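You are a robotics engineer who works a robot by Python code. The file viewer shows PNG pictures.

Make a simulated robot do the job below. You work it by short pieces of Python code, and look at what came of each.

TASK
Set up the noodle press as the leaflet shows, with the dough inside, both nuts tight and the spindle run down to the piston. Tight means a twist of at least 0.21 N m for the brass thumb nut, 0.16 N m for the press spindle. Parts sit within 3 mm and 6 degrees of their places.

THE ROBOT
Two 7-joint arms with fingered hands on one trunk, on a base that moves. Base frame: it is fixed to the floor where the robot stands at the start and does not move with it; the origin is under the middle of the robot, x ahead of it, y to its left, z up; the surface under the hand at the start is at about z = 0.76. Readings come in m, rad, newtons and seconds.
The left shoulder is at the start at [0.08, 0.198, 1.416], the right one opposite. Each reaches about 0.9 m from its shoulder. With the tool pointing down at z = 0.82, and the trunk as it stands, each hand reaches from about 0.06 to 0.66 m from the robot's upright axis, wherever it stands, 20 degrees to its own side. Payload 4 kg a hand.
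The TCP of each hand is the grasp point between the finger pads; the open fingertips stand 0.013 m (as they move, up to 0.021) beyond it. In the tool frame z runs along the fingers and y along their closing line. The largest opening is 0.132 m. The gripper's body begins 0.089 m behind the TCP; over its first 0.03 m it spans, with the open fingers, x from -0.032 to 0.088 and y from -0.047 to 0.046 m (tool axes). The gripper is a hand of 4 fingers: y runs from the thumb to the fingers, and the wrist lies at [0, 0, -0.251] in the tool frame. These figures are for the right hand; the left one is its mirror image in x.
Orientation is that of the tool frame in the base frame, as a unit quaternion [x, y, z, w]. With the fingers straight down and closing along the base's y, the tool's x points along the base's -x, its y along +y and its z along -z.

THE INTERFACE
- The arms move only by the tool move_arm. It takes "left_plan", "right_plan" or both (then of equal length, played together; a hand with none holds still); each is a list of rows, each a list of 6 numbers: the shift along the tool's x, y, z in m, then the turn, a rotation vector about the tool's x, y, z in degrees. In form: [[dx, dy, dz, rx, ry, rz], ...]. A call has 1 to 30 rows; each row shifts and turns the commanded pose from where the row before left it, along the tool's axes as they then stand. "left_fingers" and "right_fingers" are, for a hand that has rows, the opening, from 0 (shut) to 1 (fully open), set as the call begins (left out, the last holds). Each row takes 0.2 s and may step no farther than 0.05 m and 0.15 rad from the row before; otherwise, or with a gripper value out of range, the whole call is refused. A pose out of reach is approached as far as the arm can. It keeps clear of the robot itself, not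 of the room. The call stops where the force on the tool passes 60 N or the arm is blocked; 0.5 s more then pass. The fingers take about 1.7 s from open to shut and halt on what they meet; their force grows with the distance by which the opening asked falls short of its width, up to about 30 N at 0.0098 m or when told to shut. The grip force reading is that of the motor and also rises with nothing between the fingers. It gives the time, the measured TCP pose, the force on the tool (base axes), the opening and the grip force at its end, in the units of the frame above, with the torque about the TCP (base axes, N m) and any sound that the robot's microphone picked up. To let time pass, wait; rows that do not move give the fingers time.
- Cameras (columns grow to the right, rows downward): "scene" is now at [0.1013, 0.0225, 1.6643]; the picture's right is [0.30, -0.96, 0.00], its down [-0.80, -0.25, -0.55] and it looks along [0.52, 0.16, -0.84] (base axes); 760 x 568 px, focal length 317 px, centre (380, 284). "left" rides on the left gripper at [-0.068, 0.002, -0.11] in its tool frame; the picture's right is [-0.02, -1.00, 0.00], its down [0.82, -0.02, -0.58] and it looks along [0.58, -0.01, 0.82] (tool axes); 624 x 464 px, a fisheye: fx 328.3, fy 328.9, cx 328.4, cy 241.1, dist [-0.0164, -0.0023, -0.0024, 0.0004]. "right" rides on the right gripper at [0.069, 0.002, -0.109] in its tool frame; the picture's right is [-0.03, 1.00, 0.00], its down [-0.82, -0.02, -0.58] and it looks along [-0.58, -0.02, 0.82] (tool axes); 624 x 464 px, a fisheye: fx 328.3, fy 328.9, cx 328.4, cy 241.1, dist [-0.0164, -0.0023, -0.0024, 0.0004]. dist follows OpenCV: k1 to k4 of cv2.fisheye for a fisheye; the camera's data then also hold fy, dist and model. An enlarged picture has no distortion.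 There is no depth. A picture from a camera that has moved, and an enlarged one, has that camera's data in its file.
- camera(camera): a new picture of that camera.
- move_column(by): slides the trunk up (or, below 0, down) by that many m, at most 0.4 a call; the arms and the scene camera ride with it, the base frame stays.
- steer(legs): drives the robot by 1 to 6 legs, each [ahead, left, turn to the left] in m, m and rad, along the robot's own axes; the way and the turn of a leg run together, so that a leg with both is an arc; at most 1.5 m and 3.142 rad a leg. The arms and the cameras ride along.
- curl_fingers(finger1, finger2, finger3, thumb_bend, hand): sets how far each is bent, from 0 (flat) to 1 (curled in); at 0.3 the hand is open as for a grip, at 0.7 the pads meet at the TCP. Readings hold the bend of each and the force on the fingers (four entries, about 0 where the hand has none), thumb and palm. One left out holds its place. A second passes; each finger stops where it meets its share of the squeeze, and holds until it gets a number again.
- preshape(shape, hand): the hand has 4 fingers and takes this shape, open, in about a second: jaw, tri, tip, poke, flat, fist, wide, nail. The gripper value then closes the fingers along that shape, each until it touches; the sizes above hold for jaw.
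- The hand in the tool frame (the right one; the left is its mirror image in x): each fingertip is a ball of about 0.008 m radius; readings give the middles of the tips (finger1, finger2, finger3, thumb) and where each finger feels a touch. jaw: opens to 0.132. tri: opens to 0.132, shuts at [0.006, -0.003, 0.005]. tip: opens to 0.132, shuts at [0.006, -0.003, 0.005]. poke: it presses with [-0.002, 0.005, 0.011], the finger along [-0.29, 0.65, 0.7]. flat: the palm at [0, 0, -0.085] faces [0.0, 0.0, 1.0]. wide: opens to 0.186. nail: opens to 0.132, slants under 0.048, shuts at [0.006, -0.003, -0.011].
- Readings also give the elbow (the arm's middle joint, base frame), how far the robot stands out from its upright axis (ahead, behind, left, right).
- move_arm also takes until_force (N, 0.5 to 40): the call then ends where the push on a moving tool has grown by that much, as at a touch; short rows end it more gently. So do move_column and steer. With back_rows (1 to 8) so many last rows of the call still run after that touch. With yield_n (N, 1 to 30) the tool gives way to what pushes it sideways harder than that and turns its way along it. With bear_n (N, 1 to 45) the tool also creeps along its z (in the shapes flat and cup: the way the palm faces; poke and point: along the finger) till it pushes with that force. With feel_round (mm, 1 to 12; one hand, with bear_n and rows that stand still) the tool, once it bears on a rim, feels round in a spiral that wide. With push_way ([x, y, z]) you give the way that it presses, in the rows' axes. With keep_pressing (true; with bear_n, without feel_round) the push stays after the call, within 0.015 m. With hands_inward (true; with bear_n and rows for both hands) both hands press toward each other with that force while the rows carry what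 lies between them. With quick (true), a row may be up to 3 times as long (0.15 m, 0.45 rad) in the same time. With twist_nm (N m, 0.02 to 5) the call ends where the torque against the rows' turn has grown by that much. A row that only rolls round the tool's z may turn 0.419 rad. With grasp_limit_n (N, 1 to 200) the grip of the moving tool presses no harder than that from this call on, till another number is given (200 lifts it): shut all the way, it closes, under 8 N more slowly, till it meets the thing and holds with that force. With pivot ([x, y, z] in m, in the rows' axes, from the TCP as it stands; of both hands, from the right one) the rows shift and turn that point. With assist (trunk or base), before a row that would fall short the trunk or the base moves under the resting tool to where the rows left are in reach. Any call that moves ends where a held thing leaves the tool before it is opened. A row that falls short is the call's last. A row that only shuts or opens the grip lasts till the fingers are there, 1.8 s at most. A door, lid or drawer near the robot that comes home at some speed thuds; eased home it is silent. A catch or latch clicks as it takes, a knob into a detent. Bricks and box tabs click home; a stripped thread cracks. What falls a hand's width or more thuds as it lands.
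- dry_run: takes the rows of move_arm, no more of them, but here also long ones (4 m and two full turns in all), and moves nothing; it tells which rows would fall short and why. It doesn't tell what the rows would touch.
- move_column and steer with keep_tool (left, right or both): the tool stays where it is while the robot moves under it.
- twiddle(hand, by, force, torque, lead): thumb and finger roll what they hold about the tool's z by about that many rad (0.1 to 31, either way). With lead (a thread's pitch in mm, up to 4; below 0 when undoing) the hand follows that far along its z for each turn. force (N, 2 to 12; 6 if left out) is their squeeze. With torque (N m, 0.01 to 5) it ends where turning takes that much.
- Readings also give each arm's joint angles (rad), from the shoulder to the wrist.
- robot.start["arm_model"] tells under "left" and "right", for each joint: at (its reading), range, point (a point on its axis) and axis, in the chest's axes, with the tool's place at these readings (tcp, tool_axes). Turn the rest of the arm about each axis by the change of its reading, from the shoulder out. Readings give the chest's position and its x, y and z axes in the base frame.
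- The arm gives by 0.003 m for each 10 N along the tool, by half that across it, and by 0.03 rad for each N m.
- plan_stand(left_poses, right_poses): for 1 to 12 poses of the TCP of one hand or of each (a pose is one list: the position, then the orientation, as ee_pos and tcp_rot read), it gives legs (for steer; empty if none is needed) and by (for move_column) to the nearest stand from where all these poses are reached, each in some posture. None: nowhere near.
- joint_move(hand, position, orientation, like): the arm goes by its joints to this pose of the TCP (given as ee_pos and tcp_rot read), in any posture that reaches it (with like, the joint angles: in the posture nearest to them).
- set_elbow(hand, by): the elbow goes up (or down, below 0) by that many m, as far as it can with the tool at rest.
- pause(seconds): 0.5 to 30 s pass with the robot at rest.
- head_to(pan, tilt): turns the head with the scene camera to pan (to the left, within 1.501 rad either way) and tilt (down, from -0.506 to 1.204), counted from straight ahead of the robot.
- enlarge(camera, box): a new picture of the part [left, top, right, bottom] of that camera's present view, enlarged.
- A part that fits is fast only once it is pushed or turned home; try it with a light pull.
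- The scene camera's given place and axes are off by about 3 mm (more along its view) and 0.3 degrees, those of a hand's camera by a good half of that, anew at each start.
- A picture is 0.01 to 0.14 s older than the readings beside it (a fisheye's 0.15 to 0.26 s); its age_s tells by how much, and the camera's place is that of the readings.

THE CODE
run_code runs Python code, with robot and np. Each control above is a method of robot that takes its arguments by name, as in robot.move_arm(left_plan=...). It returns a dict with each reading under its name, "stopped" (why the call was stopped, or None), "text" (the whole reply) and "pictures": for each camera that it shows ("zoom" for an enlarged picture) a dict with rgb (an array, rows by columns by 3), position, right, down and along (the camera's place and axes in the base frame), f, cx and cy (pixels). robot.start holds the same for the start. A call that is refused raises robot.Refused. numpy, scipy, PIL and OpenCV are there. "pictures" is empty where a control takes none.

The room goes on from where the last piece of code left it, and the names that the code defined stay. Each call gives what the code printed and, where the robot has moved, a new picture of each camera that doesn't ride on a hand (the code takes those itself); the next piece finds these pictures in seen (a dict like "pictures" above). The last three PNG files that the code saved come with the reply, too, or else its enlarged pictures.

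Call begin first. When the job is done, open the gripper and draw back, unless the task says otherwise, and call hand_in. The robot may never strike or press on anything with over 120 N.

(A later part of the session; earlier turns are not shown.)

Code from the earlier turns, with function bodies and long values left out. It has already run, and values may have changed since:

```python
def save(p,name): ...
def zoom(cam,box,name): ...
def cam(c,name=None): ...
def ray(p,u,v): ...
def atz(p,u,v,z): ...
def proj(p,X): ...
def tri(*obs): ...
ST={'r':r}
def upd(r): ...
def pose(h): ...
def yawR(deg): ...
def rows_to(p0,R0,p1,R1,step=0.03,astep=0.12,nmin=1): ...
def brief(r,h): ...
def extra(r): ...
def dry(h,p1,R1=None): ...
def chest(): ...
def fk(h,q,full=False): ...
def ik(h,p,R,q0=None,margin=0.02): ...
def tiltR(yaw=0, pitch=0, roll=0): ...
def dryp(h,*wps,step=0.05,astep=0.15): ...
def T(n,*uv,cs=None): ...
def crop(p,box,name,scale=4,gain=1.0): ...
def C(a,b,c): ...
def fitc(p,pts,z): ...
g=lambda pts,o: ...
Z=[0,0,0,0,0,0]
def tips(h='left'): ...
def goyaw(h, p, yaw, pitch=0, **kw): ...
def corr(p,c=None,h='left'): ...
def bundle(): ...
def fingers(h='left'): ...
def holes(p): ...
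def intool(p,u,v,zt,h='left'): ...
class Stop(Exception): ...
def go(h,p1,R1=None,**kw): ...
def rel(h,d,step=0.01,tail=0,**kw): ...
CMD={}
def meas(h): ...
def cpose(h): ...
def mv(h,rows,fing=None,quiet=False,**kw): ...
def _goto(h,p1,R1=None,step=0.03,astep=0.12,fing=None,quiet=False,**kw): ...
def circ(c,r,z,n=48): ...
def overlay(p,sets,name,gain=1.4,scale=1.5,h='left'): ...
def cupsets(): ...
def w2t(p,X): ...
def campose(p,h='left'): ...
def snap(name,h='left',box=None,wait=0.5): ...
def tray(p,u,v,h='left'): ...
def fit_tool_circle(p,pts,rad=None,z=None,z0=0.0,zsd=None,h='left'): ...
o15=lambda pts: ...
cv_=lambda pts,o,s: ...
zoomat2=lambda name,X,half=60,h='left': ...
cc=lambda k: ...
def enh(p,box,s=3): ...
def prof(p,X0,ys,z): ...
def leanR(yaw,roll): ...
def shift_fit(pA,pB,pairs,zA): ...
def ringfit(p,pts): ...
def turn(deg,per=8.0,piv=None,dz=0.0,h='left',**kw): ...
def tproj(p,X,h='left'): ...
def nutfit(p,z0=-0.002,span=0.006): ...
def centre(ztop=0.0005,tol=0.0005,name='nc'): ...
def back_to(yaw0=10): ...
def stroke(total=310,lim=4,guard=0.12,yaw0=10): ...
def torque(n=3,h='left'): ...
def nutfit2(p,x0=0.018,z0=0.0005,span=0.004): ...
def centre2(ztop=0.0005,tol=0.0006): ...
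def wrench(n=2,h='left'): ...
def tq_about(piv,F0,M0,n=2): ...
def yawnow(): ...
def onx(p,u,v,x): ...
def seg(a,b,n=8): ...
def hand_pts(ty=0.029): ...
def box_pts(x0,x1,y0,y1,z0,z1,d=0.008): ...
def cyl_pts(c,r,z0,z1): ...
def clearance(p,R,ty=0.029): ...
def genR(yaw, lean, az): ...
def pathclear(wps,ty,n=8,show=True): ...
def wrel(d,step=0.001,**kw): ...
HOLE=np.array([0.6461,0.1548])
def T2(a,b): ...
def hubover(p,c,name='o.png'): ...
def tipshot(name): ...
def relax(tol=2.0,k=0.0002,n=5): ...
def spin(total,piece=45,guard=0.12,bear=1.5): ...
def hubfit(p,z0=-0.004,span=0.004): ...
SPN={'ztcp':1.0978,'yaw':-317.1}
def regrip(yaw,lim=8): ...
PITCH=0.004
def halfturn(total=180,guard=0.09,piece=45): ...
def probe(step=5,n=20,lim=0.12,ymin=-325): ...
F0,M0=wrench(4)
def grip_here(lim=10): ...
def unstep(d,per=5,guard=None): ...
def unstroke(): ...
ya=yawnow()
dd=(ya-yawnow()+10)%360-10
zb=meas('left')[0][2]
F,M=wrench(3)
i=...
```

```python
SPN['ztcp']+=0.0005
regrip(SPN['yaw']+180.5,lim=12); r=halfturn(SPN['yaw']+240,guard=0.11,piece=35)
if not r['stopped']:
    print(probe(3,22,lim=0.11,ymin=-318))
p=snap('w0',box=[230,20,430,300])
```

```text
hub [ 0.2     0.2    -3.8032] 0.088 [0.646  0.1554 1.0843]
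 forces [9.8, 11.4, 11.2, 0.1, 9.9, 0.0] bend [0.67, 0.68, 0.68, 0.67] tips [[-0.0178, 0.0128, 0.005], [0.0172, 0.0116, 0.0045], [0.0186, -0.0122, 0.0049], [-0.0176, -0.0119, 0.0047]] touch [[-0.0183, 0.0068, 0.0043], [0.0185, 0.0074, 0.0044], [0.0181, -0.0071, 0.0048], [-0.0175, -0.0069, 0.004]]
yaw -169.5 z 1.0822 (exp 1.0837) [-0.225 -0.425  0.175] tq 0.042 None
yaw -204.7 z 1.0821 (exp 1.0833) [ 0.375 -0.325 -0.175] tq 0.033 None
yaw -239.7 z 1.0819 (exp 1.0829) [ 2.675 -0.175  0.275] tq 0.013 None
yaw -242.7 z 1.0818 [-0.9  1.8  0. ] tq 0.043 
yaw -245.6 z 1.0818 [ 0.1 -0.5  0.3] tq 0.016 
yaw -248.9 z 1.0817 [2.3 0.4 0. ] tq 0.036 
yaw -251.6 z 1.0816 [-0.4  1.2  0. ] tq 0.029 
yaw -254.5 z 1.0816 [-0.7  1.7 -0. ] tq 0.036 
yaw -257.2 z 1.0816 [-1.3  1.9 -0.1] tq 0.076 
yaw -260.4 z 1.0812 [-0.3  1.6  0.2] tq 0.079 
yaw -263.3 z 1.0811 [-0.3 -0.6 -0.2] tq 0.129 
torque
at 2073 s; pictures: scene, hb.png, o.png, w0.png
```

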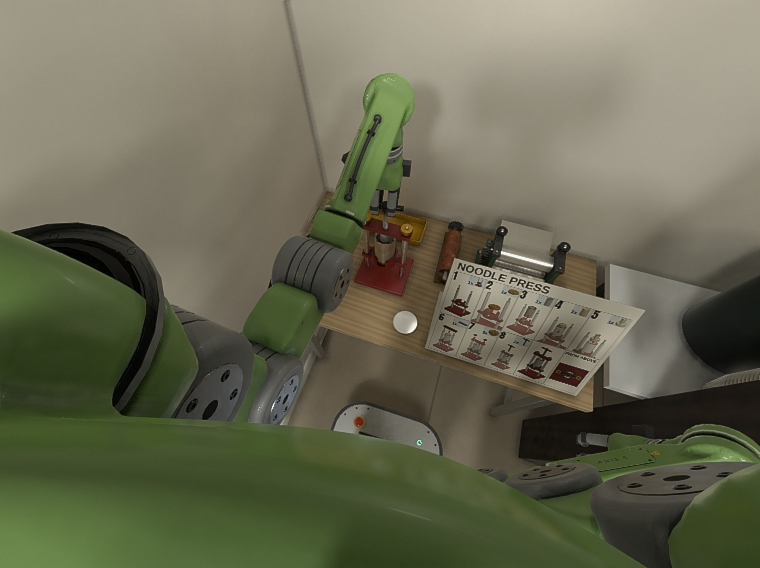

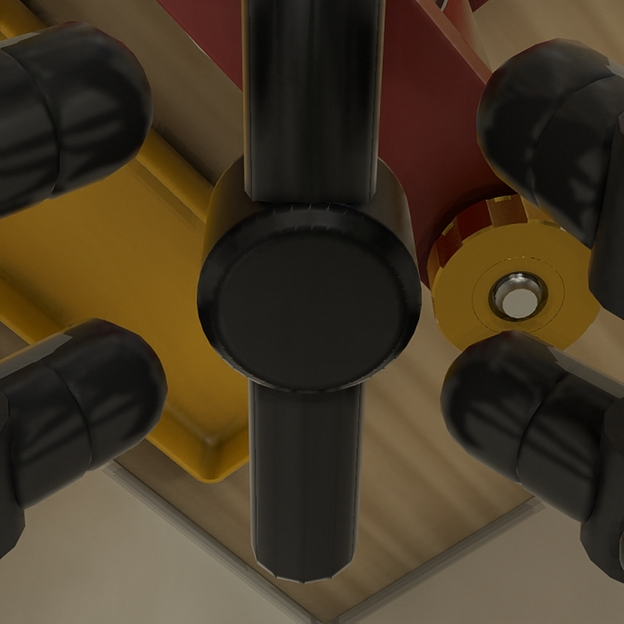

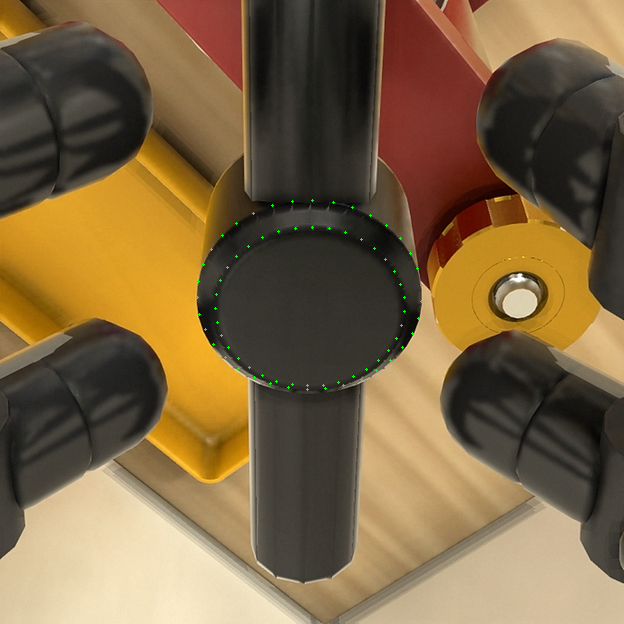

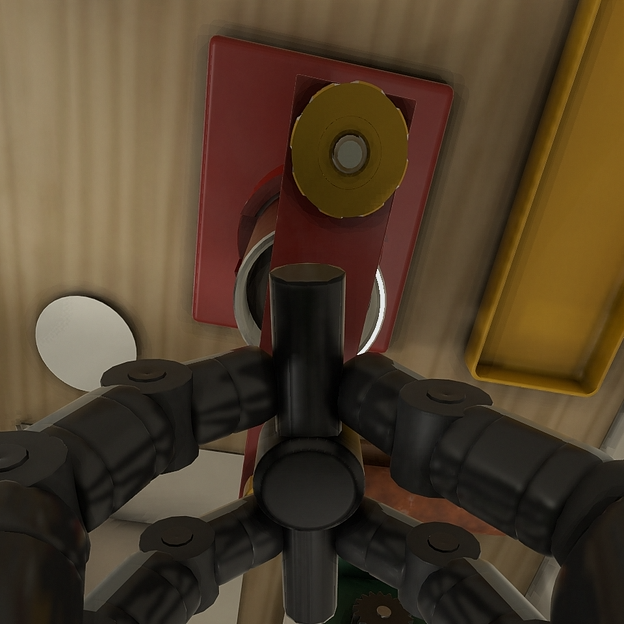

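```python
r=mv('left',[Z]*4,0.0,grasp_limit_n=14,quiet=True)
print(probe(1.5,12,lim=0.255,ymin=-280))
F1,M1=wrench(6);print(F1-F0,M1-M0); fingers()
p=snap('w1',box=[230,20,430,300])
```

```text
yaw -264.6 z 1.0809 [-0.9  1.6  0.1] tq 0.143 
yaw -266.0 z 1.0809 [-0.3 -0.7 -0.4] tq 0.136 
yaw -267.7 z 1.0807 [-0.3 -0.9  0.4] tq 0.146 
yaw -269.2 z 1.0813 [-0.8 -0.7  0.4] tq 0.193 
yaw -270.5 z 1.0817 [-1.4  1.2 -0.3] tq 0.186 
yaw -271.8 z 1.0817 [ 0.5  2.6 -0.2] tq 0.226 
yaw -273.4 z 1.0817 [0.8 2.1 0.4] tq 0.219 
yaw -274.9 z 1.0816 [1.8 2.2 0.1] tq 0.256 
torque
[ 1.1417  1.9083 -0.125 ] [ 0.0317 -0.0008  0.2358]
 forces [13.3, 11.3, 15.7, 0.0, 10.0, 0.1] bend [0.67, 0.68, 0.67, 0.67] tips [[-0.0178, 0.0131, 0.0037], [0.018, 0.0113, 0.0049], [0.0176, -0.0129, 0.0053], [-0.0176, -0.0107, 0.0042]] touch [[-0.0193, 0.0085, 0.0043], [0.0183, 0.0063, 0.0036], [0.0189, -0.0072, 0.0042], [-0.0177, -0.0057, 0.0039]]
at 2101 s; pictures: scene, w1.png
```

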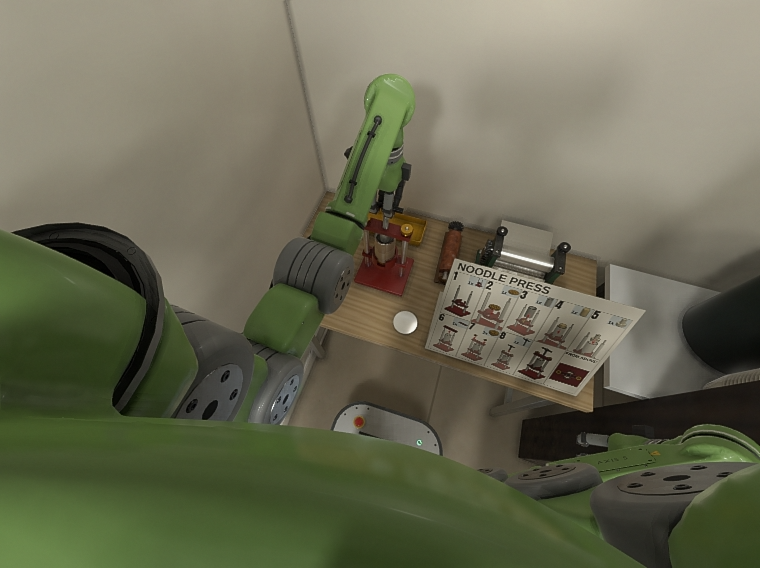

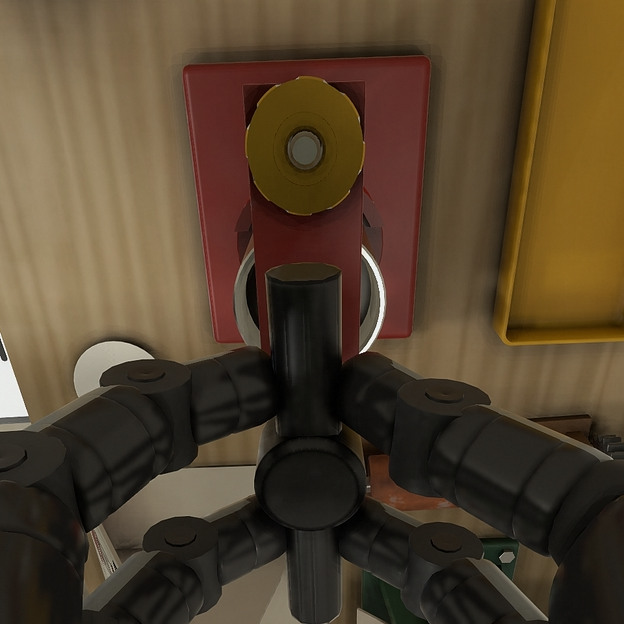

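```python
print(probe(1.2,1,lim=0.3,ymin=-280))
F1,M1=wrench(6)
r=mv('left',[Z]*5,0.3,grasp_limit_n=200)
F2,M2=wrench(6);print('twist held was %.3f'%(M1-M2)[2])
r=rel('left',[0,0,-0.032],0.005)
p=snap('w2',box=[230,20,430,300])
```

```text
yaw -275.8 z 1.0818 [1.8 1.8 0.2] tq 0.259 
None
left t=2110.7 p [0.6454 0.1548 1.0817] eul [ 0.1  0.4 83.5] F [0.9, -0.1, -0.4] M [-0.01, 0.02, -0.01] gap 0.039 grip 0.1 stop: None
twist held was 0.248
left t=2116.0 p [0.6449 0.1548 1.1144] eul [ 0.1  0.4 83.5] F [-0.2, -0.6, -0.7] M [-0.02, -0.02, 0.02] gap 0.039 grip 0.0 stop: None
at 2117 s; pictures: scene, w2.png
```

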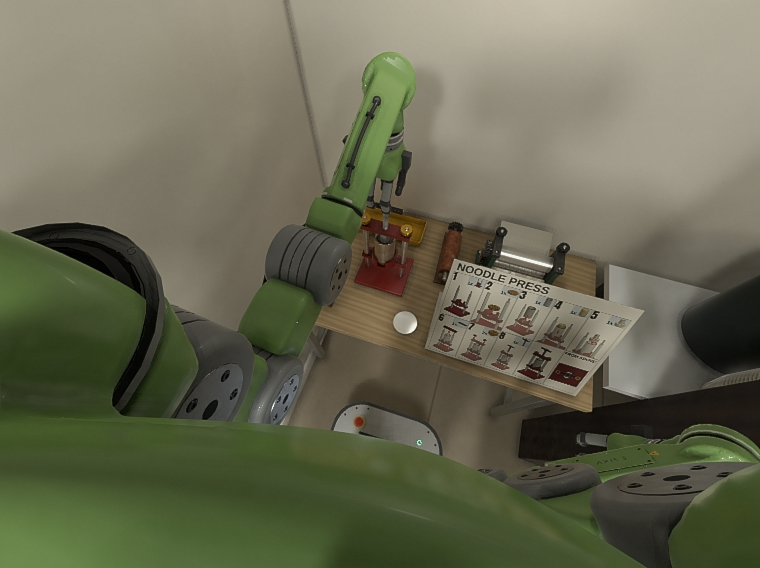

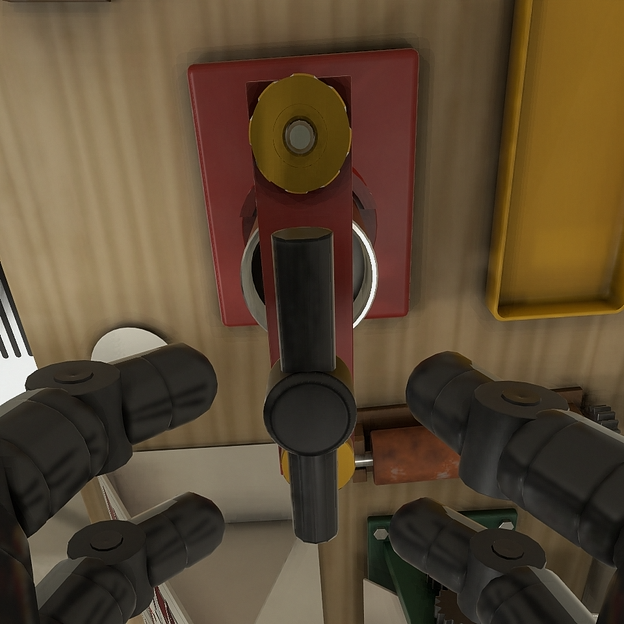

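```python
P,R=p['tcp']; zt=P[2]-1.0770
d=R.apply(intool(p,316,533,zt)-intool(p,302,234,zt)); print('handle dir',np.degrees(np.arctan2(d[1],d[0]))%180,'bar 88.2')
r=turn(-96,per=10); ST['yawleft']=-180
W=[((0.60,0.156,1.122),genR(-178,10,180)),((0.54,0.156,1.115),genR(-180,25,180)),((0.525,0.156,1.05),genR(-180,35,180)),((0.535,0.156,0.965),genR(-180,35,180))]
assert dryp('left',*W)
r=go('left',*W[0],step=0.012,astep=0.06)
r=go('left',*W[1],step=0.012,astep=0.06)
r=go('left',*W[2],step=0.012,astep=0.06,fing=0.7)
r=go('left',*W[3],step=0.012,astep=0.06)
p=snap('f0'); uv=proj(corr(p),np.r_[HOLE,0.985])[0]
p=snap('f1',box=[int(uv[0]-130),max(0,int(uv[1]-190)),int(uv[0]+130),int(uv[1]+70)])
p=snap('f2',box=[int(uv[0]-45),max(0,int(uv[1]-40)),int(uv[0]+45),int(uv[1]+50)])
```

```text
handle dir 87.3410299809771 bar 88.2
left t=2119.0 p [0.6465 0.1546 1.1135] eul [ -0.1   0.1 179.4] F [0.1, 0.2, -0.4] M [0.01, 0.02, 0.02] gap 0.039 grip 0.1 stop: None
8 every row is in reach
left t=2120.3 p [0.6012 0.1559 1.1231] eul [   0.4   10.  -178.4] F [-0.9, 0.2, -0.6] M [0.0, -0.04, -0.03] gap 0.039 grip 0.1 stop: None
left t=2122.0 p [0.5392 0.1551 1.1154] eul [   0.1   25.  -180. ] F [0.5, -0.1, -0.2] M [0.02, 0.02, 0.0] gap 0.039 grip 0.1 stop: None
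left t=2124.0 p [0.5249 0.1568 1.0503] eul [ -0.   35.  179.9] F [0.3, 0.0, 0.4] M [-0.01, -0.01, -0.01] gap 0.0916 grip 0.1 stop: None
left t=2126.0 p [0.5351 0.158  0.9653] eul [ -0.   34.9 179.9] F [-0.4, -0.2, -0.4] M [-0.03, 0.02, -0.03] gap 0.0916 grip 0.0 stop: None
at 2128 s; pictures: scene, f0.png, f1.png, f2.png
```

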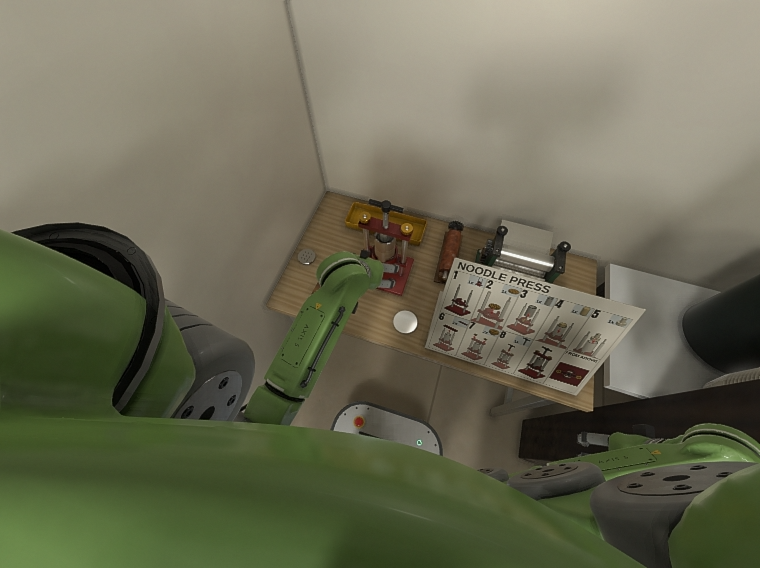

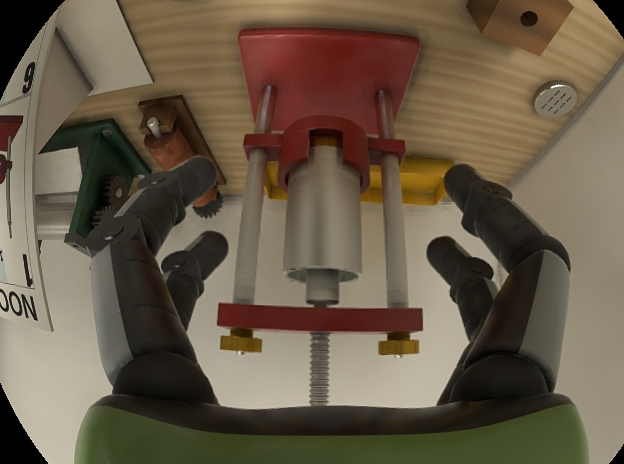

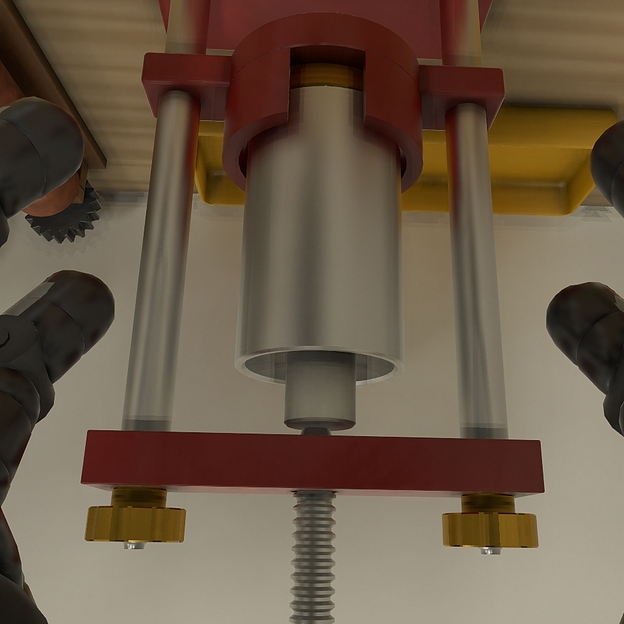

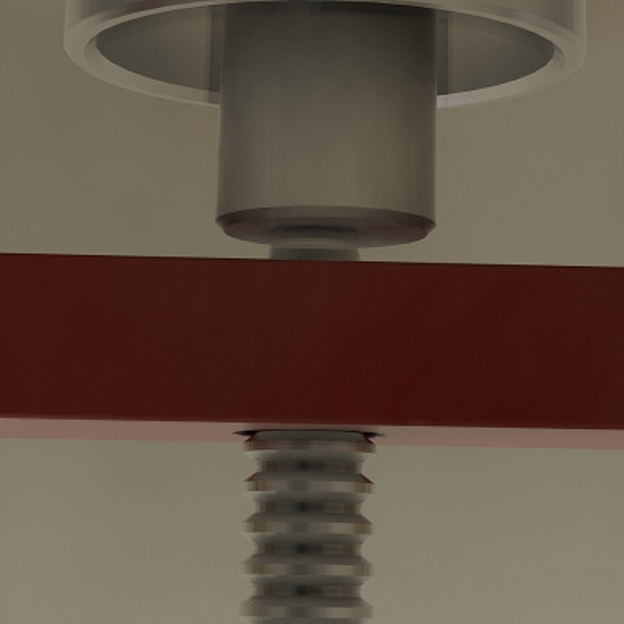

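```python
r=go('left',(0.505,0.20,0.995),genR(-180,24,180),step=0.01,astep=0.05,fing=1.0)
r=upd(robot.steer(legs=[[-0.06,0,0]])); CMD.clear(); print(r['stopped'],r['robot x, y, heading'],r['left_ee_pos'],r['right_ee_pos'])
r=upd(robot.pause(seconds=2)); print(r['stops so far'], r['left_wrist_force'], r['right_wrist_force'])
pS=cam('scene','tmp0.png'); u,v=proj(pS,np.r_[HOLE,0.92])[0]
zoom('scene',[int(u-80),int(v-65),int(u+80),int(v+55)],'s2.png')
p=snap('f3')
```

```text
left t=2129.3 p [0.5041 0.2006 0.9956] eul [  0.   24.2 179.7] F [-0.7, 0.7, 0.3] M [-0.02, -0.02, 0.02] gap 0.1319 grip 0.0 stop: None
None [0.0123, -0.0012, 0.001] [0.4396, 0.202, 0.9969] [0.2086, -0.404, 0.9454]
2 [0.5, 0.1, -0.8] [0.4, -1.1, -0.1]
at 2133 s; pictures: scene, tmp0.png, s2.png, f3.png
```

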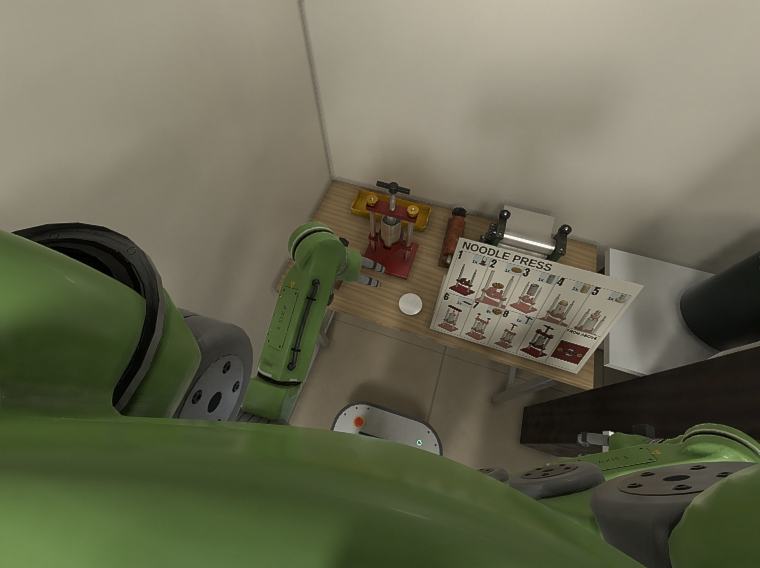

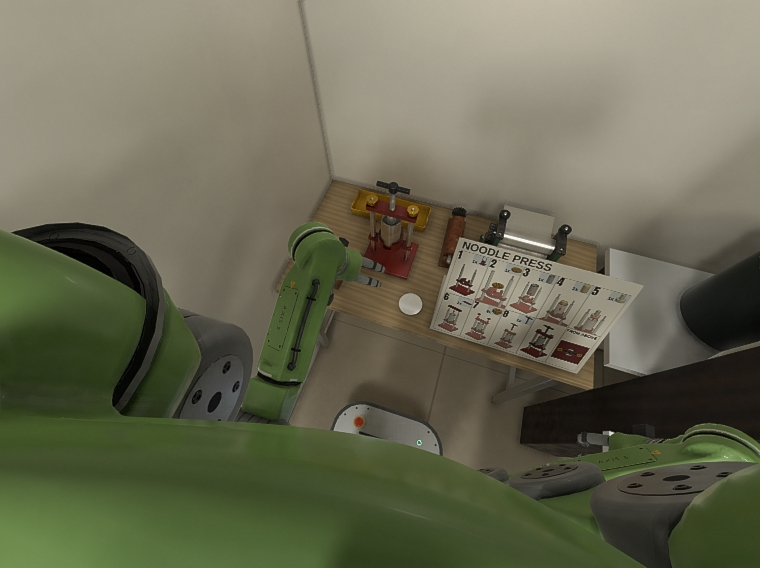

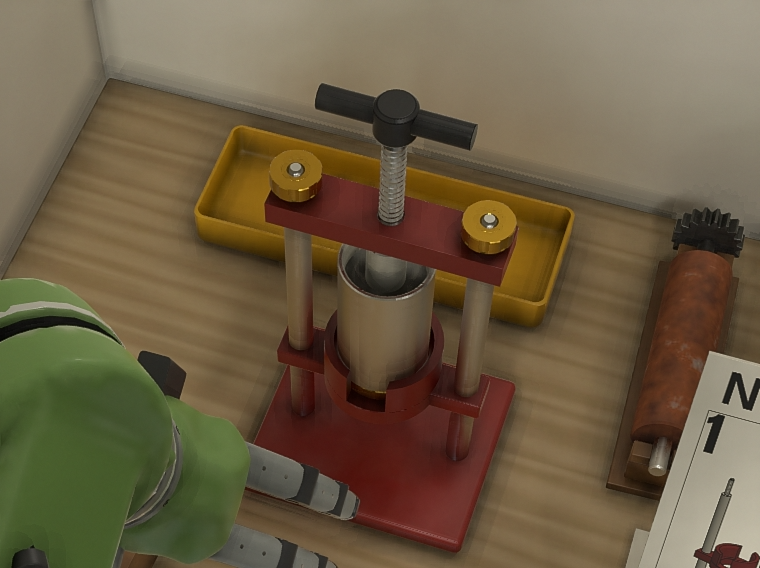

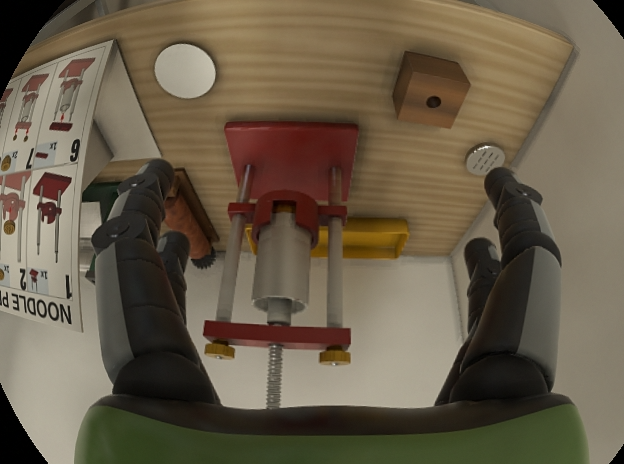

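Request:
hand_in()

```text
Handed in.
```

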